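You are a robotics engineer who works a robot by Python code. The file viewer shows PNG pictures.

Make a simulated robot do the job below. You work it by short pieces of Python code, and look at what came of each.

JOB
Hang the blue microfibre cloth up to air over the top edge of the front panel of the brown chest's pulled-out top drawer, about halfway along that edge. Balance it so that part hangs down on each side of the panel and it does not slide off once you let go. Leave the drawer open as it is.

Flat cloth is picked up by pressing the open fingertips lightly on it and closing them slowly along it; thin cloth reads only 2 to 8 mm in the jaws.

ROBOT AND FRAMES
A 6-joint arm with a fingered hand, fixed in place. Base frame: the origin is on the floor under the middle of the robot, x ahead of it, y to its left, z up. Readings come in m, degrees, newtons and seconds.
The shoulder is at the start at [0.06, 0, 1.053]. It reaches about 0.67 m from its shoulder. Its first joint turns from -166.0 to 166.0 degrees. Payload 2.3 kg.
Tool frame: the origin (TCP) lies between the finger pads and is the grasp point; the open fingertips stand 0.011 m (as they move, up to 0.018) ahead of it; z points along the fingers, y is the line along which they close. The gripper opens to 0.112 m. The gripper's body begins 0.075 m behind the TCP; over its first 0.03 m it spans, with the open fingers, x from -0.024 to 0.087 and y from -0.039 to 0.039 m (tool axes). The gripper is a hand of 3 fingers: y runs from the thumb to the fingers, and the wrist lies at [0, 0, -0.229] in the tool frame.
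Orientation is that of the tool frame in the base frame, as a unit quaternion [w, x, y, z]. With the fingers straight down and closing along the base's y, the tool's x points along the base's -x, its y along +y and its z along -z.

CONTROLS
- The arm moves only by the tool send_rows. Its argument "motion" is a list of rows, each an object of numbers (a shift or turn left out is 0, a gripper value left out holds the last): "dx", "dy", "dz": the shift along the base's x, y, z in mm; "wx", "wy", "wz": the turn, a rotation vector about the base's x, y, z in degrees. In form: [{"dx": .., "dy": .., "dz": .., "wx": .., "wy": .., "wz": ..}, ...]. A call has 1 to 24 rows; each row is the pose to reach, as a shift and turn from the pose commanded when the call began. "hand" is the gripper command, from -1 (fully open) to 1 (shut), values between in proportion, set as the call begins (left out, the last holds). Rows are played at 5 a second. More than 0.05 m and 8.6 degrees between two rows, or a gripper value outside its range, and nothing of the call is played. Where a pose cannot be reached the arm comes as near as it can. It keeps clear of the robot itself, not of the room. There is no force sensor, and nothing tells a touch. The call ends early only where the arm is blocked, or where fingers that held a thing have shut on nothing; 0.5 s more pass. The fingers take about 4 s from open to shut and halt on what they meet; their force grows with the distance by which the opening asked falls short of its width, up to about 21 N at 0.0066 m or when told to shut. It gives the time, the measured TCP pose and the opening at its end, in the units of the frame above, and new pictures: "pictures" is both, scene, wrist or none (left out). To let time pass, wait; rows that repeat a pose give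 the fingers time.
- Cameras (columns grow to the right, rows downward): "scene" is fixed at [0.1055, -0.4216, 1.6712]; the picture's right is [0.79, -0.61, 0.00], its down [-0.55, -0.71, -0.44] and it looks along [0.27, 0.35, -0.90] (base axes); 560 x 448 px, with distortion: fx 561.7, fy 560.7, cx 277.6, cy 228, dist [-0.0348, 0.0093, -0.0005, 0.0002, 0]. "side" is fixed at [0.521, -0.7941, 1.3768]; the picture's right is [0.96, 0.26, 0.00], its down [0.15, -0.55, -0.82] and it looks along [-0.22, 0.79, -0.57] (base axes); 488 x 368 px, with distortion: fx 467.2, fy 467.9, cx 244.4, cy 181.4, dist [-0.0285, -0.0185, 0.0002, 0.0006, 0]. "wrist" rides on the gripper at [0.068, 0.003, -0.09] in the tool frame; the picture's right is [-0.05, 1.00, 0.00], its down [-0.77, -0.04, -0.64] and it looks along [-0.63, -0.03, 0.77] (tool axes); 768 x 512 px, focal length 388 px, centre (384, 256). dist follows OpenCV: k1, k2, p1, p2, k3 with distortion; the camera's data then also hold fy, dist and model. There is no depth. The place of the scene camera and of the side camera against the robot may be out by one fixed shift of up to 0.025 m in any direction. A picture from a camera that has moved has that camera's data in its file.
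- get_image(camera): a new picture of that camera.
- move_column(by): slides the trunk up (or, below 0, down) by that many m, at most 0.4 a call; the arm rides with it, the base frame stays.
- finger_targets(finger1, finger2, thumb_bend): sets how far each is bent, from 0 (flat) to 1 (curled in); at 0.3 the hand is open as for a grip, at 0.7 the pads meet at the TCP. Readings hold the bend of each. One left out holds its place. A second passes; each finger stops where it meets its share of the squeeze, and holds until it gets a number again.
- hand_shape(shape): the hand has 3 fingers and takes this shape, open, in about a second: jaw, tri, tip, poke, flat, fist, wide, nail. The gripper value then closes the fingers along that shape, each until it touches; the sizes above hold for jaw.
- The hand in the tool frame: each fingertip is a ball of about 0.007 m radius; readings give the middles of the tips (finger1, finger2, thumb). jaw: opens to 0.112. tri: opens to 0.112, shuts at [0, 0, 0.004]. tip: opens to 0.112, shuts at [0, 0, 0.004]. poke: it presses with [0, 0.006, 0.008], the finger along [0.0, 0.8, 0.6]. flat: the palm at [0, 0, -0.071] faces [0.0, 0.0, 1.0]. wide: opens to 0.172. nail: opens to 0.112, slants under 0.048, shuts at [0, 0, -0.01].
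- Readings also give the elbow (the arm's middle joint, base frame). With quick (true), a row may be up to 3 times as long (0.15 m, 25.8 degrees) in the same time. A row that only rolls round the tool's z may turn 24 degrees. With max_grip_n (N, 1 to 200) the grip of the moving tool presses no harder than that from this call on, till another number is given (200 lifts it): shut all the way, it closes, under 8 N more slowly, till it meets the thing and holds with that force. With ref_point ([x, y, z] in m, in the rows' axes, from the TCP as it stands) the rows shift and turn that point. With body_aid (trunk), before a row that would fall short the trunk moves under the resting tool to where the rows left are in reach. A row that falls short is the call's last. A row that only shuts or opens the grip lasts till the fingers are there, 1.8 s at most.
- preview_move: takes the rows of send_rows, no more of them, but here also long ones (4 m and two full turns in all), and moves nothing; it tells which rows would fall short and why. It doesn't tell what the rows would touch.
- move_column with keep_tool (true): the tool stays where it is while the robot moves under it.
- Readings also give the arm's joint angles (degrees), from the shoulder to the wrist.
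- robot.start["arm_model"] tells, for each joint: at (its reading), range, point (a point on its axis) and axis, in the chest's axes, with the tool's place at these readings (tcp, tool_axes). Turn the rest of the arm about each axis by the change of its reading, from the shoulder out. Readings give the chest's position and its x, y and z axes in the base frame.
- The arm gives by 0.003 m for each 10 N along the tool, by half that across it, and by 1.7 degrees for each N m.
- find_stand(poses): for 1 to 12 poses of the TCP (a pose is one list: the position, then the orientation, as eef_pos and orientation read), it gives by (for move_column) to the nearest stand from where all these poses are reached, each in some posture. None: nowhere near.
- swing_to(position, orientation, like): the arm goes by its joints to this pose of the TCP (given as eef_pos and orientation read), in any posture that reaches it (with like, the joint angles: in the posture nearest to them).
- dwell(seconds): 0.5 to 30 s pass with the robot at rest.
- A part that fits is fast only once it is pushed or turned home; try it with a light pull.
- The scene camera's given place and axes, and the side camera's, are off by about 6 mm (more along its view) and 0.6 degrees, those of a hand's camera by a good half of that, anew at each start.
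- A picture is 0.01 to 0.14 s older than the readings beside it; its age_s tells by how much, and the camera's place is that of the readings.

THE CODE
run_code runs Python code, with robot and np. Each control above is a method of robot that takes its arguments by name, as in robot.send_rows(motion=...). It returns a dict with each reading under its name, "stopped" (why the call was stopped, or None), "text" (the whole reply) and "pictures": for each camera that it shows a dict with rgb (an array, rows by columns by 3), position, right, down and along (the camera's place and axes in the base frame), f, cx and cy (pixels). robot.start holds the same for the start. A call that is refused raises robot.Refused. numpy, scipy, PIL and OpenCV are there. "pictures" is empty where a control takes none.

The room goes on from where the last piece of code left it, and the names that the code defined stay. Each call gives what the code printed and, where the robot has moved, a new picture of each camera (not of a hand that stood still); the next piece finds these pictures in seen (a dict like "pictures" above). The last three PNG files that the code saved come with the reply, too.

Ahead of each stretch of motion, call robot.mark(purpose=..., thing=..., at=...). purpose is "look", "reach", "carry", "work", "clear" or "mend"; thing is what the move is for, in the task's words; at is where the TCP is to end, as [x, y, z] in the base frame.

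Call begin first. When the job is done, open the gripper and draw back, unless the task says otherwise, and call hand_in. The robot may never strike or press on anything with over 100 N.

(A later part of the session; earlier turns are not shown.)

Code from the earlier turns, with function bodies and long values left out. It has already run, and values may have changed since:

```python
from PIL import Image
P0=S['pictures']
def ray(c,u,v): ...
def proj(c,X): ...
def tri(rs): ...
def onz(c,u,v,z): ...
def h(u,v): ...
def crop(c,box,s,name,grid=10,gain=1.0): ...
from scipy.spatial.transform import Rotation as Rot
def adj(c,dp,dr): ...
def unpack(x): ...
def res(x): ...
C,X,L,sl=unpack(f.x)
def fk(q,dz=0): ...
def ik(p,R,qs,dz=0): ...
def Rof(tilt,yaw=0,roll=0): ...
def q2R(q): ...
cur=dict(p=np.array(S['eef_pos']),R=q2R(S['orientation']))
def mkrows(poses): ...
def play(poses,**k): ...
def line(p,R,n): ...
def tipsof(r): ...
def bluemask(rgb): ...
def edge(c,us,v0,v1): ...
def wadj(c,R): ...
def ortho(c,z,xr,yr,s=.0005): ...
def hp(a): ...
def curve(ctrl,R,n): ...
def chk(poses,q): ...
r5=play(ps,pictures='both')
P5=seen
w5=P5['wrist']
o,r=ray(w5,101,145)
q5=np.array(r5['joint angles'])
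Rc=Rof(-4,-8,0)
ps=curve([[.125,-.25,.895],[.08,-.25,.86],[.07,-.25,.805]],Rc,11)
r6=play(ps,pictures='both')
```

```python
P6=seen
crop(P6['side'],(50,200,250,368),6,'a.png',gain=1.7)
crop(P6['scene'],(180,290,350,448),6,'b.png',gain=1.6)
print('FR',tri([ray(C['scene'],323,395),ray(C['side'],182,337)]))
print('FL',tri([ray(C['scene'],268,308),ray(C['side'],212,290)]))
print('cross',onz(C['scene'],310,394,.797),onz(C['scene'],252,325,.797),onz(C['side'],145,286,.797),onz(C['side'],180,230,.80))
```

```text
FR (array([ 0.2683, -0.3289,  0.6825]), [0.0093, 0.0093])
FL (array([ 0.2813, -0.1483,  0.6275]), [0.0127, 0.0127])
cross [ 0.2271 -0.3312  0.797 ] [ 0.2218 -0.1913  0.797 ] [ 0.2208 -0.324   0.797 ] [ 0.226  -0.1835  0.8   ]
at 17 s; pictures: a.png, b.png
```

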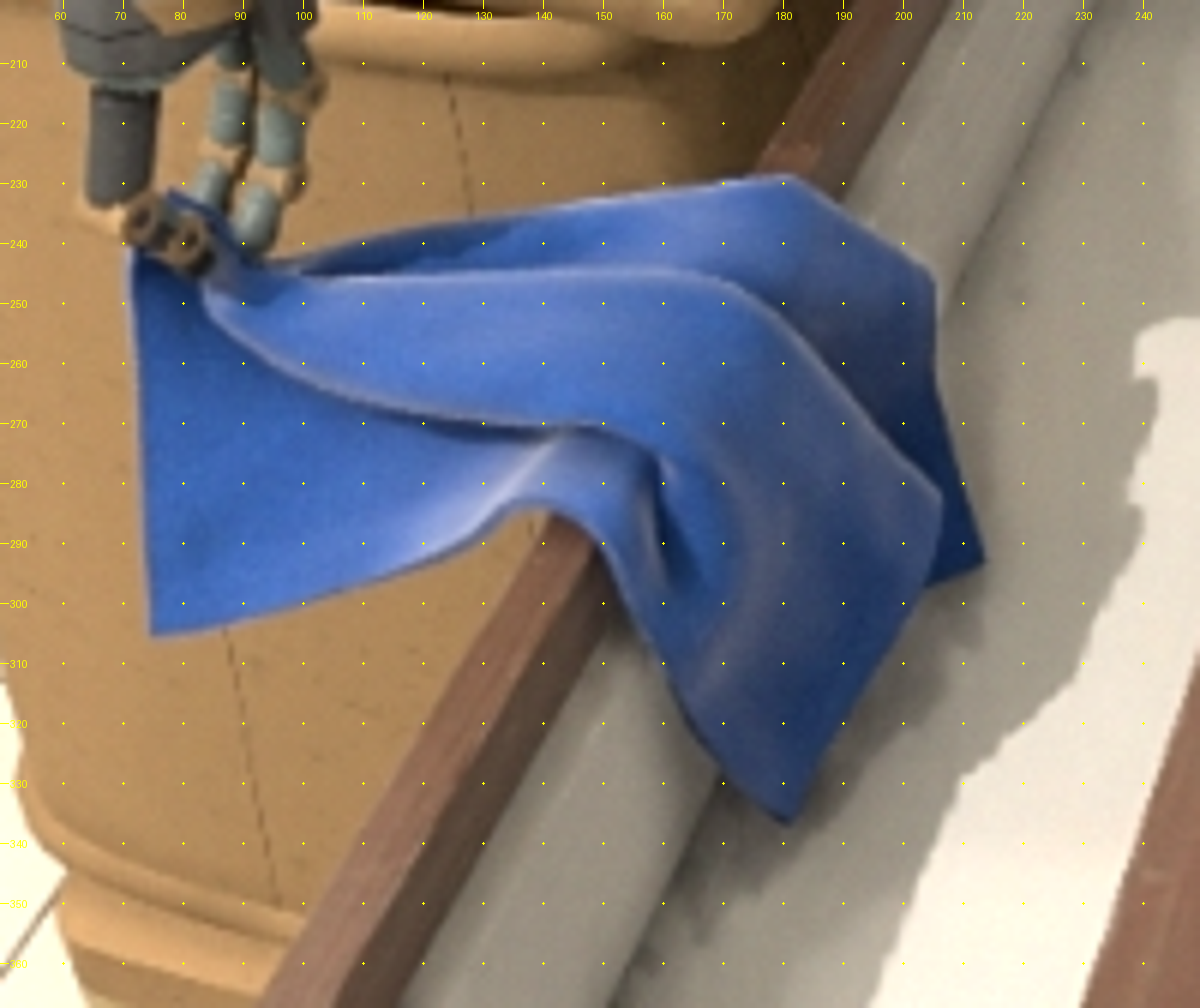

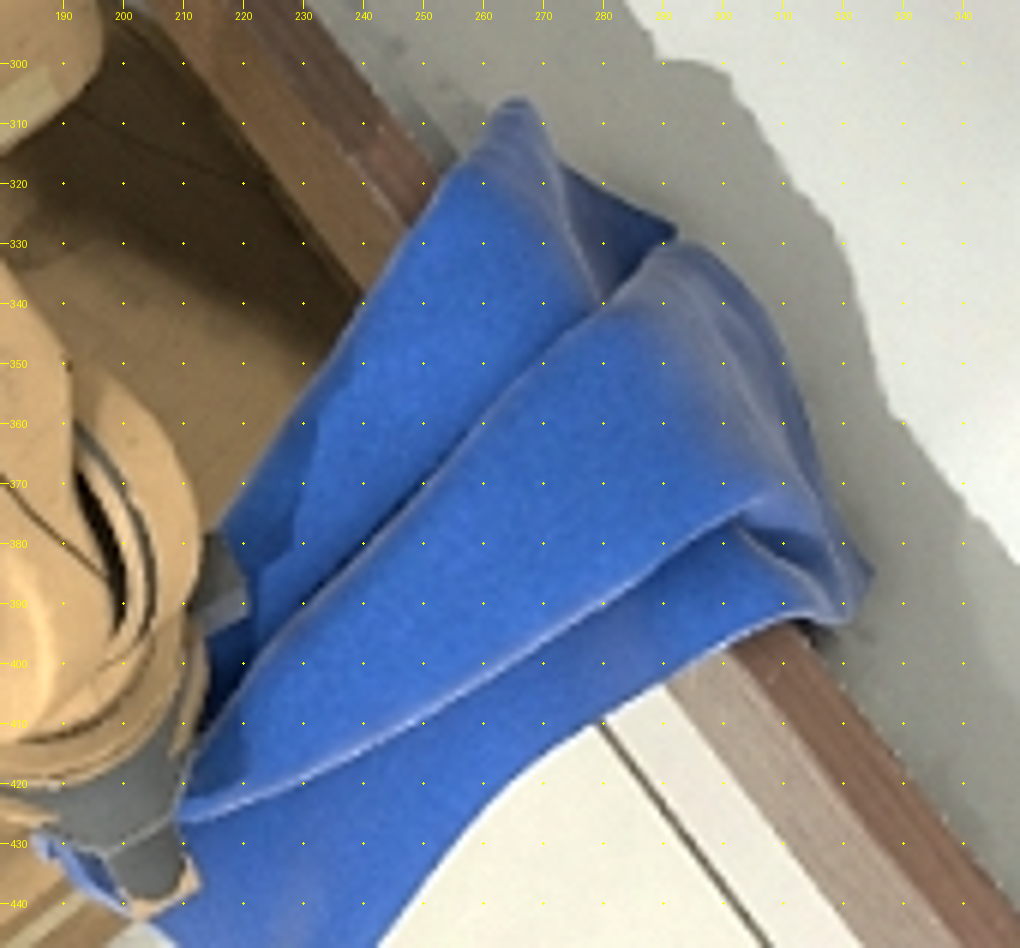

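```python
print('FR',tri([ray(C['scene'],325,385),ray(C['side'],181,337)]))
print('FL',tri([ray(C['scene'],292,328),ray(C['side'],213.5,293)]))
print('NR',tri([ray(P6['wrist'],238,155),ray(C['side'],74.5,305)]))
Re=Rof(0,-9,-4);print(Re[:,2])
pe=[.12,-.252,.698]
ps=curve([[.072,-.251,.742],pe],Re,9);chk(ps,r6['joint angles'])
pv=robot.preview_move(motion=mkrows(ps))['text'];print(pv)
if 'every row is in reach' in pv:
    robot.mark(purpose='carry',thing='blue microfibre cloth',at=pe)
    r7=play(ps,pictures='both');print(r7['text'])
```

```text
FR (array([ 0.274 , -0.3244,  0.6856]), [0.0, 0.0])
FL (array([ 0.2939, -0.2084,  0.677 ]), [0.0008, 0.0008])
NR (array([ 0.0706, -0.3279,  0.7069]), [0.002, 0.002])
[-0.0109 -0.0689 -0.9976]
[ 0.0702 -0.2501  0.8013] [  84.   36.    0.  126.  -17.   22. -161.] 0.0
[ 0.0711 -0.2502  0.7908] [  84.   39.    0.  126.  -17.   19. -159.] 0.0
[ 0.0738 -0.2505  0.7749] [  84.   42.    0.  126.  -18.   14. -155.] 0.0
[ 0.0796 -0.2508  0.756 ] [  83.   47.    0.  125.  -22.    9. -147.] 0.0
[ 0.0886 -0.2512  0.7369] [  81.   51.    0.  123.  -36.    5. -129.] 0.0
[ 0.0995 -0.2515  0.7204] [ 79.  56.   0. 122. -89.   2. -72.] 0.0
[ 0.1099 -0.2518  0.708 ] [  77.   59.    0.  120. -142.    3.  -18.] 0.0
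[ 0.1173 -0.2519  0.7005] [  75.   61.    0.  119. -155.    4.   -4.] 0.0
[ 0.12  -0.252  0.698] [  75.   61.    0.  119. -157.    5.   -1.] 0.0
every row is in reach
fingertips at the last pose, as now bent (base frame): [[0.111, -0.248, 0.692], [0.131, -0.253, 0.693], [0.119, -0.267, 0.695]]
clock: 19.4
eef_pos: [0.12, -0.2518, 0.6961]
orientation: [-0.002, 0.079, 0.996, -0.035]
grip_width: 0.0029
shape: jaw
bend: [0.72, 0.73, 0.65]
fingertips: [[0.0102, 0.0024, 0.0055], [-0.0103, 0.0019, 0.0033], [0.0003, -0.0151, 0.0028]]
joint angles: [74.8, 61.7, 0.0, 118.3, -155.4, 4.5, -2.5]
elbow: [0.1173, -0.2093, 1.138]
joints allow a turn about the tool's z of: [180.0, -170.0]
trunk travel left (down, up): [-0.408, 0.182]
chest position: [-0.0016, 0.0, 1.0539]
chest axes: [[1.0, 0.0, 0.0009], [0.0, 1.0, -0.0001], [-0.0009, 0.0001, 1.0]]
at 20 s; pictures: scene, wrist, side
```

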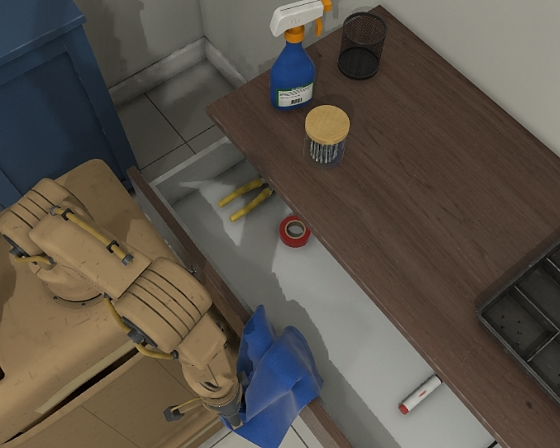

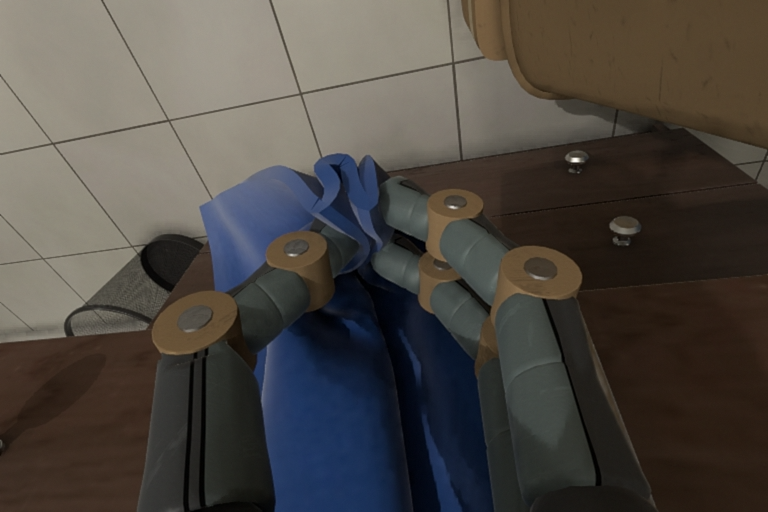

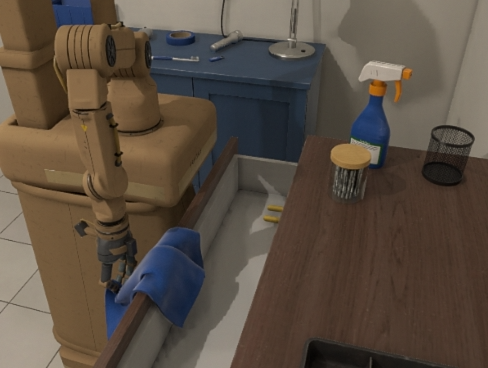

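```python
P7=seen
crop(P7['side'],(80,210,230,368),7,'a.png',gain=1.7)
crop(P7['scene'],(190,290,350,448),6,'b.png',gain=1.6)
print('FR',tri([ray(C['scene'],323,383),ray(C['side'],180,326)]))
```

```text
FR (array([ 0.2708, -0.3206,  0.7081]), [0.0019, 0.0019])
at 20 s; pictures: a.png, b.png
```

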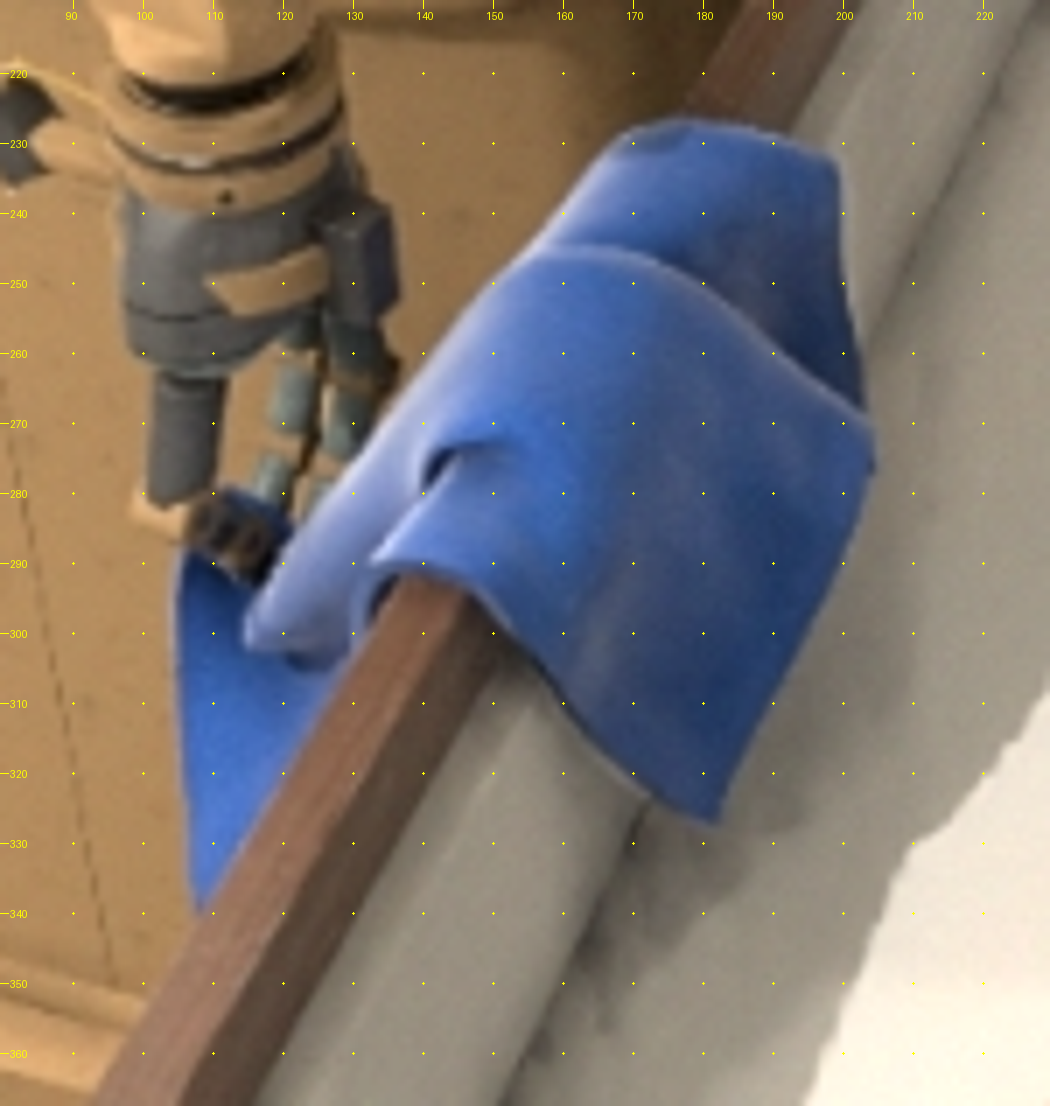

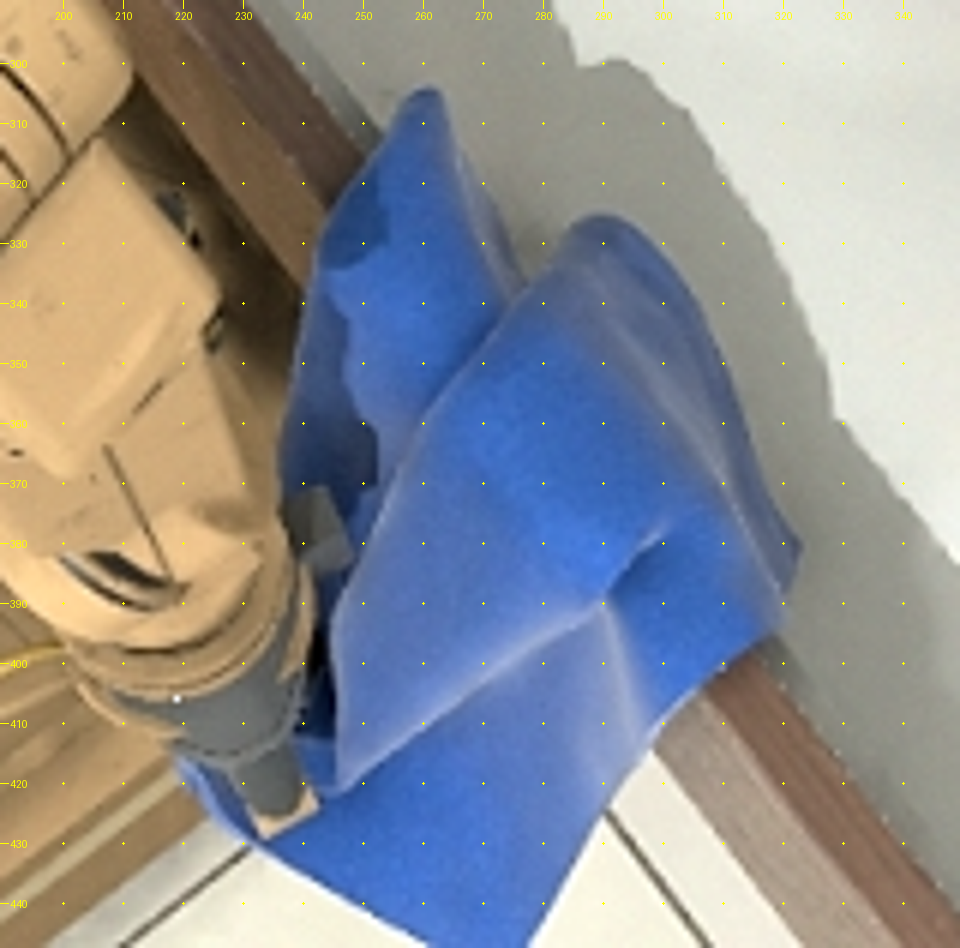

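```python
pf=[.143,-.252,.696]
ps=line(pf,Re,5);chk(ps,r7['joint angles'])
robot.mark(purpose='carry',thing='blue microfibre cloth',at=pf)
r8=play(ps,pictures='both');print(r8['text'])
```

```text
[ 0.1222 -0.252   0.6978] [  74.   61.    0.  119. -156.    5.   -2.] 0.0
[ 0.1279 -0.252   0.6973] [  73.   62.    0.  118. -152.    4.   -4.] 0.0
[ 0.1351 -0.252   0.6967] [  72.   62.    0.  117. -146.    4.   -9.] 0.0
[ 0.1408 -0.252   0.6962] [  70.   62.    0.  117. -139.    3.  -14.] 0.0
[ 0.143 -0.252  0.696] [  70.   62.    0.  116. -136.    3.  -17.] 0.0
clock: 21.2
eef_pos: [0.1437, -0.2511, 0.6946]
orientation: [-0.002, 0.08, 0.996, -0.035]
grip_width: 0.0029
shape: jaw
bend: [0.72, 0.73, 0.65]
fingertips: [[0.0097, 0.0033, 0.0044], [-0.0103, 0.0019, 0.0033], [0.0003, -0.0151, 0.0028]]
joint angles: [69.8, 62.4, 0.0, 116.2, -138.8, 3.3, -13.6]
elbow: [0.1335, -0.2045, 1.1326]
joints allow a turn about the tool's z of: [220.0, -170.0]
trunk travel left (down, up): [-0.408, 0.182]
chest position: [-0.0015, 0.0, 1.0539]
chest axes: [[1.0, 0.0, 0.0008], [0.0, 1.0, -0.0001], [-0.0008, 0.0001, 1.0]]
at 21 s; pictures: scene, wrist, side
```

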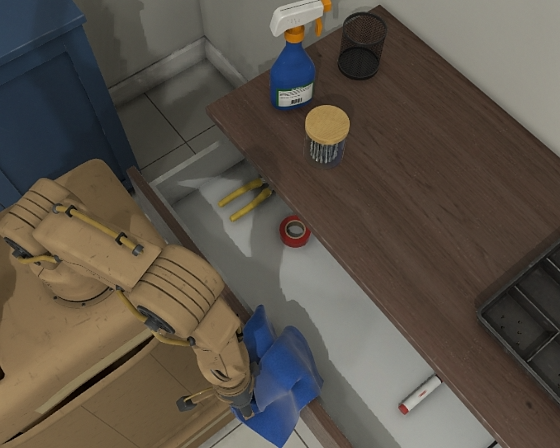

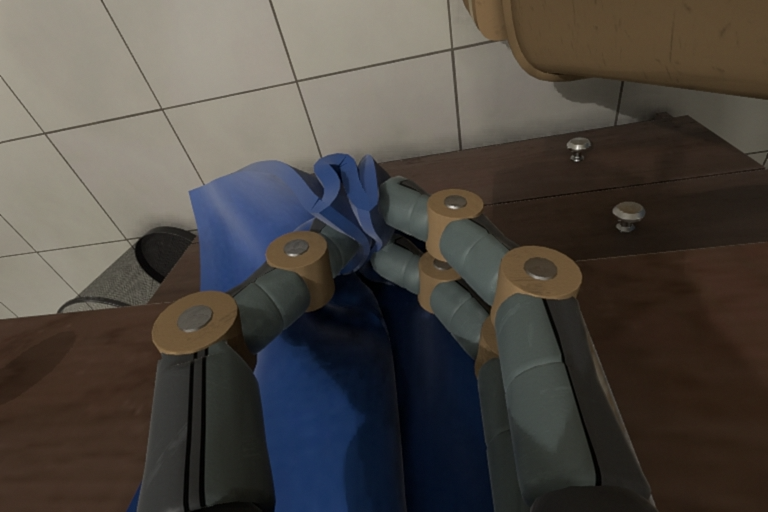

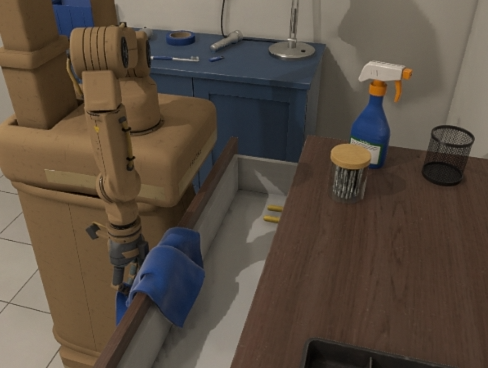

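```python
P8=seen
robot.mark(purpose='clear',thing='blue microfibre cloth',at=pf)
r9=play([(np.array(pf),Re)],hand=-1,pictures='both');print(r9['text'])
q8=np.array(r9['joint angles'])
for q in([69.8,62.4,0,116.2,-138.8,3.3,-13.6],[77,60,0,117,-141,0,-16],[84,56,0,117,-144,-5,-20],[87,45,0,117,-148,-18,-20],[87,33,0,114,-152,-34,-18],[86,23,0,108,-155,-52,-15]):
    p,R=fk(np.array(q,float));print(p,R[:,2],R[:,1])
```

```text
clock: 22.4
eef_pos: [0.1436, -0.2515, 0.6949]
orientation: [-0.002, 0.08, 0.996, -0.035]
grip_width: 0.1113
shape: jaw
bend: [0.3, 0.3, 0.3]
fingertips: [[0.0106, 0.063, 0.0046], [-0.0099, 0.0624, 0.0041], [0.0001, -0.0639, 0.0046]]
joint angles: [69.9, 62.4, 0.0, 116.2, -138.9, 3.3, -13.4]
elbow: [0.1333, -0.2023, 1.1359]
joints allow a turn about the tool's z of: [220.0, -170.0]
trunk travel left (down, up): [-0.408, 0.182]
chest position: [-0.0015, 0.0001, 1.0539]
chest axes: [[1.0, 0.0, 0.0009], [0.0, 1.0, -0.0001], [-0.0009, 0.0001, 1.0]]
[ 0.1433 -0.252   0.6948] [-0.0101 -0.0693 -0.9975] [ 0.1572  0.9851 -0.07  ]
[ 0.1185 -0.2591  0.7046] [ 0.0118 -0.0511 -0.9986] [ 0.1738  0.9836 -0.0483]
[ 0.0973 -0.273   0.723 ] [ 0.0491 -0.0553 -0.9973] [ 0.1289  0.9905 -0.0485]
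[ 0.1023 -0.291   0.7766] [ 0.1273 -0.0647 -0.9897] [-0.0164  0.9976 -0.0673]
[ 0.1119 -0.3073  0.844 ] [ 0.1662 -0.0786 -0.9829] [-0.2176  0.9693 -0.1143]
[ 0.1121 -0.3124  0.9113] [ 0.143  -0.0757 -0.9868] [-0.4128  0.9017 -0.129 ]
at 23 s; pictures: scene, wrist, side
```

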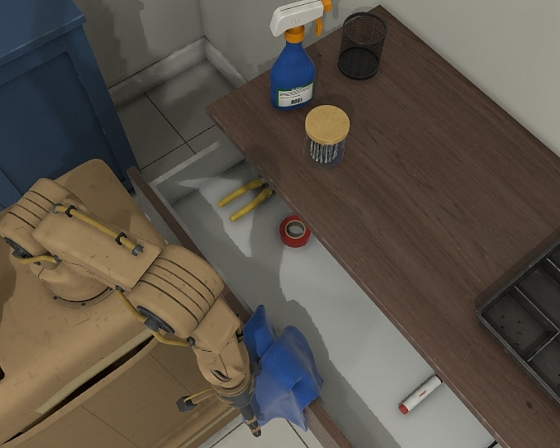

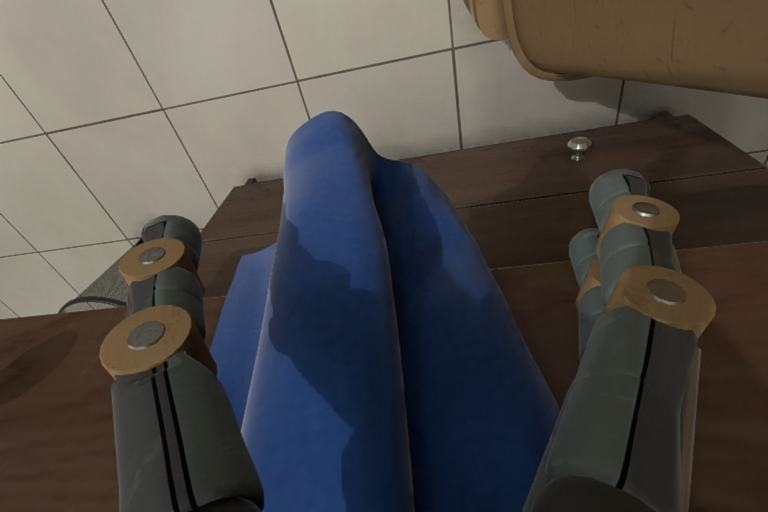

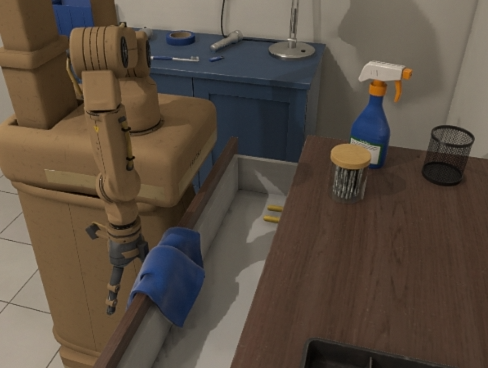

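```python
qa,_=ik(cur['p'],cur['R'],q8);qb=np.array([91,60,0,118,-143,0,-30.]);qc=np.array([94,38,0,118,-150,-24,-33.])
ps=[]
n=11
for i in range(1,n+1):
    s=(1-np.cos(np.pi*i/n))/2;p,R=fk((1-s)**2*qa+2*s*(1-s)*qb+s*s*qc);R=Rot.from_matrix(R).as_matrix();ps.append((p,R));print(p,R[:,2],R[:,1])
pv=robot.preview_move(motion=mkrows(ps))['text'];print(pv)
if 'every row is in reach' in pv and max(p[0] for p,_ in ps)<.145 and ps[-1][0][0]<.1:
    robot.mark(purpose='clear',thing='blue microfibre cloth',at=[float(v) for v in ps[-1][0]])
    r10=play(ps,pictures='both');print(r10['text'])
```

```text
[ 0.1395 -0.2529  0.6963] [-0.0106 -0.0674 -0.9977] [ 0.1552  0.9855 -0.0683]
[ 0.1301 -0.2554  0.6978] [-0.0084 -0.0636 -0.9979] [ 0.1515  0.9864 -0.0641]
[ 0.117  -0.2594  0.7013] [-0.0012 -0.0592 -0.9982] [ 0.1411  0.9882 -0.0588]
[ 0.1033 -0.2647  0.7082] [ 0.0138 -0.057  -0.9983] [ 0.1197  0.9913 -0.0549]
[ 0.0912 -0.2713  0.7196] [ 0.0365 -0.0591 -0.9976] [ 0.0834  0.9949 -0.0559]
[ 0.082  -0.2789  0.7354] [ 0.0636 -0.0659 -0.9958] [ 0.0315  0.9975 -0.064 ]
[ 0.0761 -0.2863  0.7547] [ 0.0904 -0.0751 -0.9931] [-0.0323  0.9964 -0.0783]
[ 0.0728 -0.2923  0.775 ] [ 0.1123 -0.0837 -0.9901] [-0.0996  0.9905 -0.095 ]
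[ 0.0713 -0.2961  0.7929] [ 0.1271 -0.09   -0.9878] [-0.1592  0.9811 -0.1098]
[ 0.0708 -0.298   0.8052] [ 0.135  -0.0935 -0.9864] [-0.2001  0.9725 -0.1195]
[ 0.0707 -0.2986  0.8096] [ 0.1374 -0.0946 -0.986 ] [-0.2146  0.969  -0.1228]
every row is in reach
fingertips at the last pose, as now bent (base frame): [[0.049, -0.241, 0.796], [0.069, -0.237, 0.799], [0.086, -0.361, 0.813]]
clock: 26.3
eef_pos: [0.0716, -0.2984, 0.8089]
orientation: [0.064, -0.111, 0.99, -0.054]
grip_width: 0.1114
shape: jaw
bend: [0.3, 0.3, 0.3]
fingertips: [[0.0106, 0.063, 0.0046], [-0.0099, 0.0624, 0.0041], [0.0001, -0.0639, 0.0046]]
joint angles: [93.7, 38.3, 0.0, 117.7, -150.4, -23.9, -32.2]
elbow: [0.0499, -0.1647, 1.2181]
joints allow a turn about the tool's z of: [200.0, -140.0]
trunk travel left (down, up): [-0.408, 0.182]
chest position: [-0.0019, 0.0001, 1.0539]
chest axes: [[1.0, 0.0, 0.0012], [0.0, 1.0, -0.0001], [-0.0012, 0.0001, 1.0]]
at 26 s; pictures: scene, wrist, side
```

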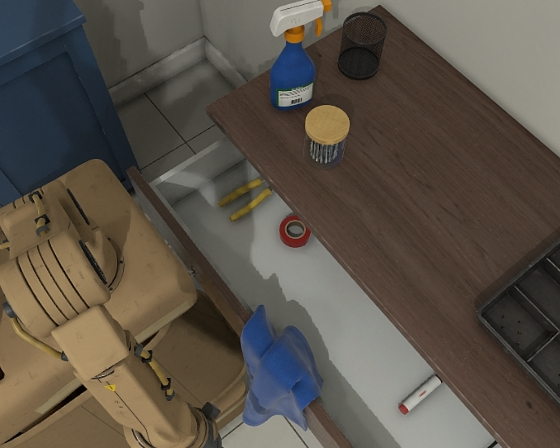

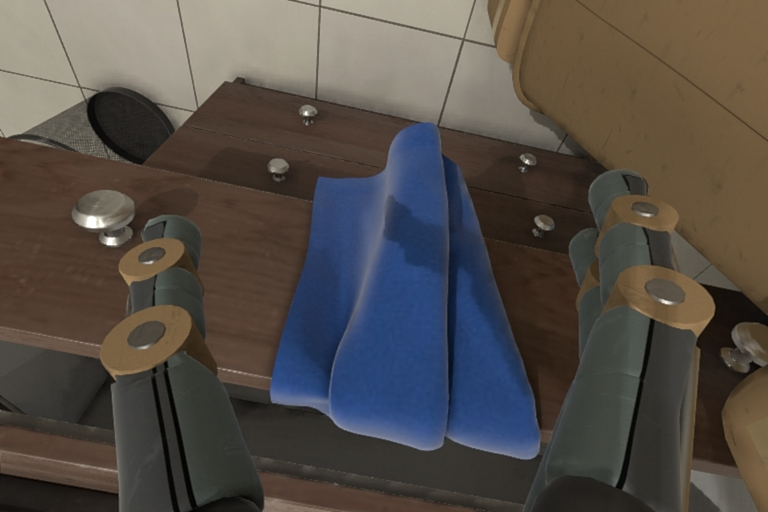

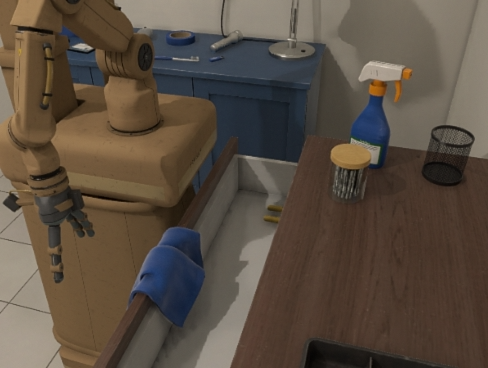

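```python
Pa=seen
robot.dwell(seconds=4)
Pb={k:robot.get_image(camera=k)['pictures'][k] for k in('scene','side','wrist')}
for k,box in(('side',(120,215,220,340)),('wrist',(255,100,560,470)),('scene',(235,295,335,440))):
    for PP in(Pa,Pb):
        m=bluemask(PP[k]['rgb'])[box[1]:box[3],box[0]:box[2]]>.1;v,u=np.nonzero(m);print(k,m.sum(),u.mean().round(2),v.mean().round(2),v.min(),v.max())
w=Pb['wrist'];print('ends on edge',onz(w,272,398,.797),onz(w,540,452,.80))
o,r=ray(w,318,177);print('outer corner',o+r*(.205-o[0])/r[0])
Image.fromarray(np.hstack([P0['scene']['rgb'],(P0['scene']['rgb']//2+Pb['scene']['rgb']//2)])).save('a.png')
Image.fromarray(np.hstack([P0['side']['rgb'],(P0['side']['rgb']//2+Pb['side']['rgb']//2)])).save('b.png')
```

```text
side 4285 53.63 59.0 13 111
side 4289 53.65 58.97 13 111
wrist 55682 149.35 212.79 22 355
wrist 55843 148.99 212.74 22 355
scene 5770 41.5 74.72 10 129
scene 5759 41.59 74.67 10 129
ends on edge [ 0.2299 -0.3418  0.797 ] [ 0.2295 -0.1757  0.8   ]
outer corner [ 0.205  -0.359   0.6097]
at 30 s; pictures: scene, wrist, side, a.png, b.png
```

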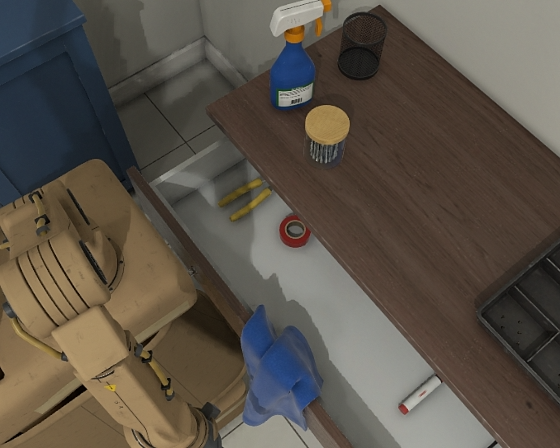

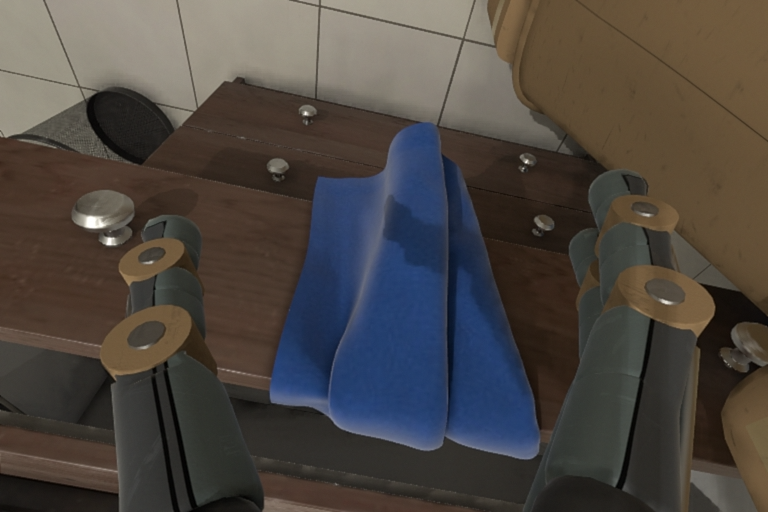

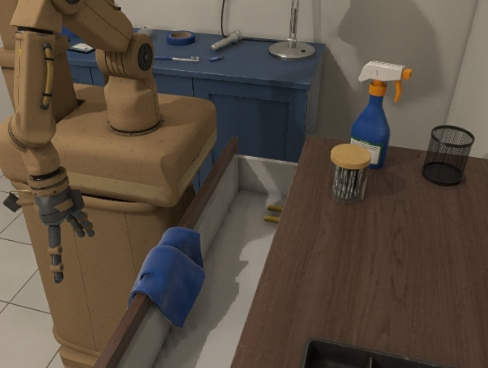

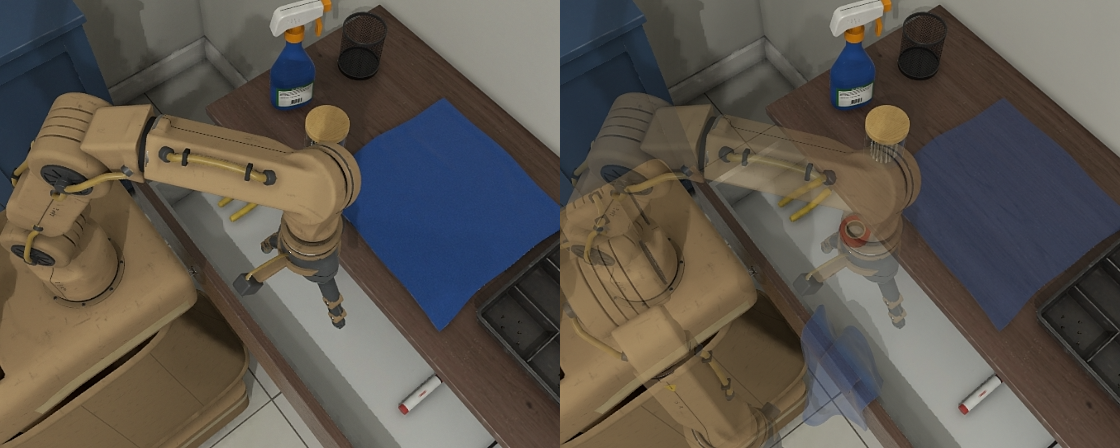

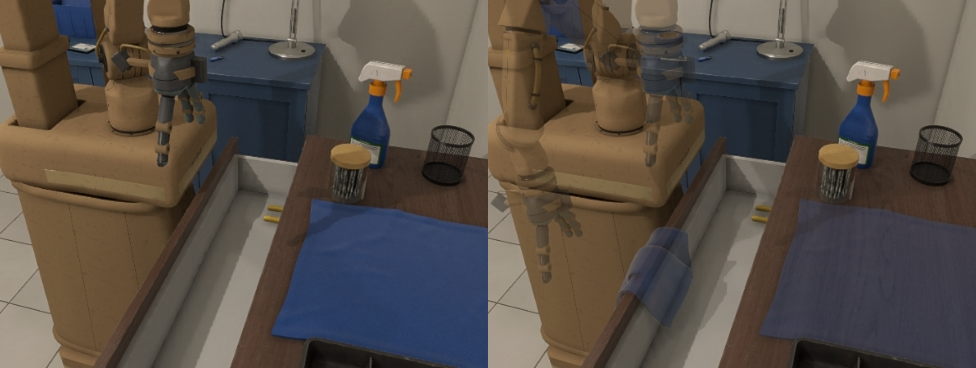

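Request:
hand_in()

```text
Handed in.
```

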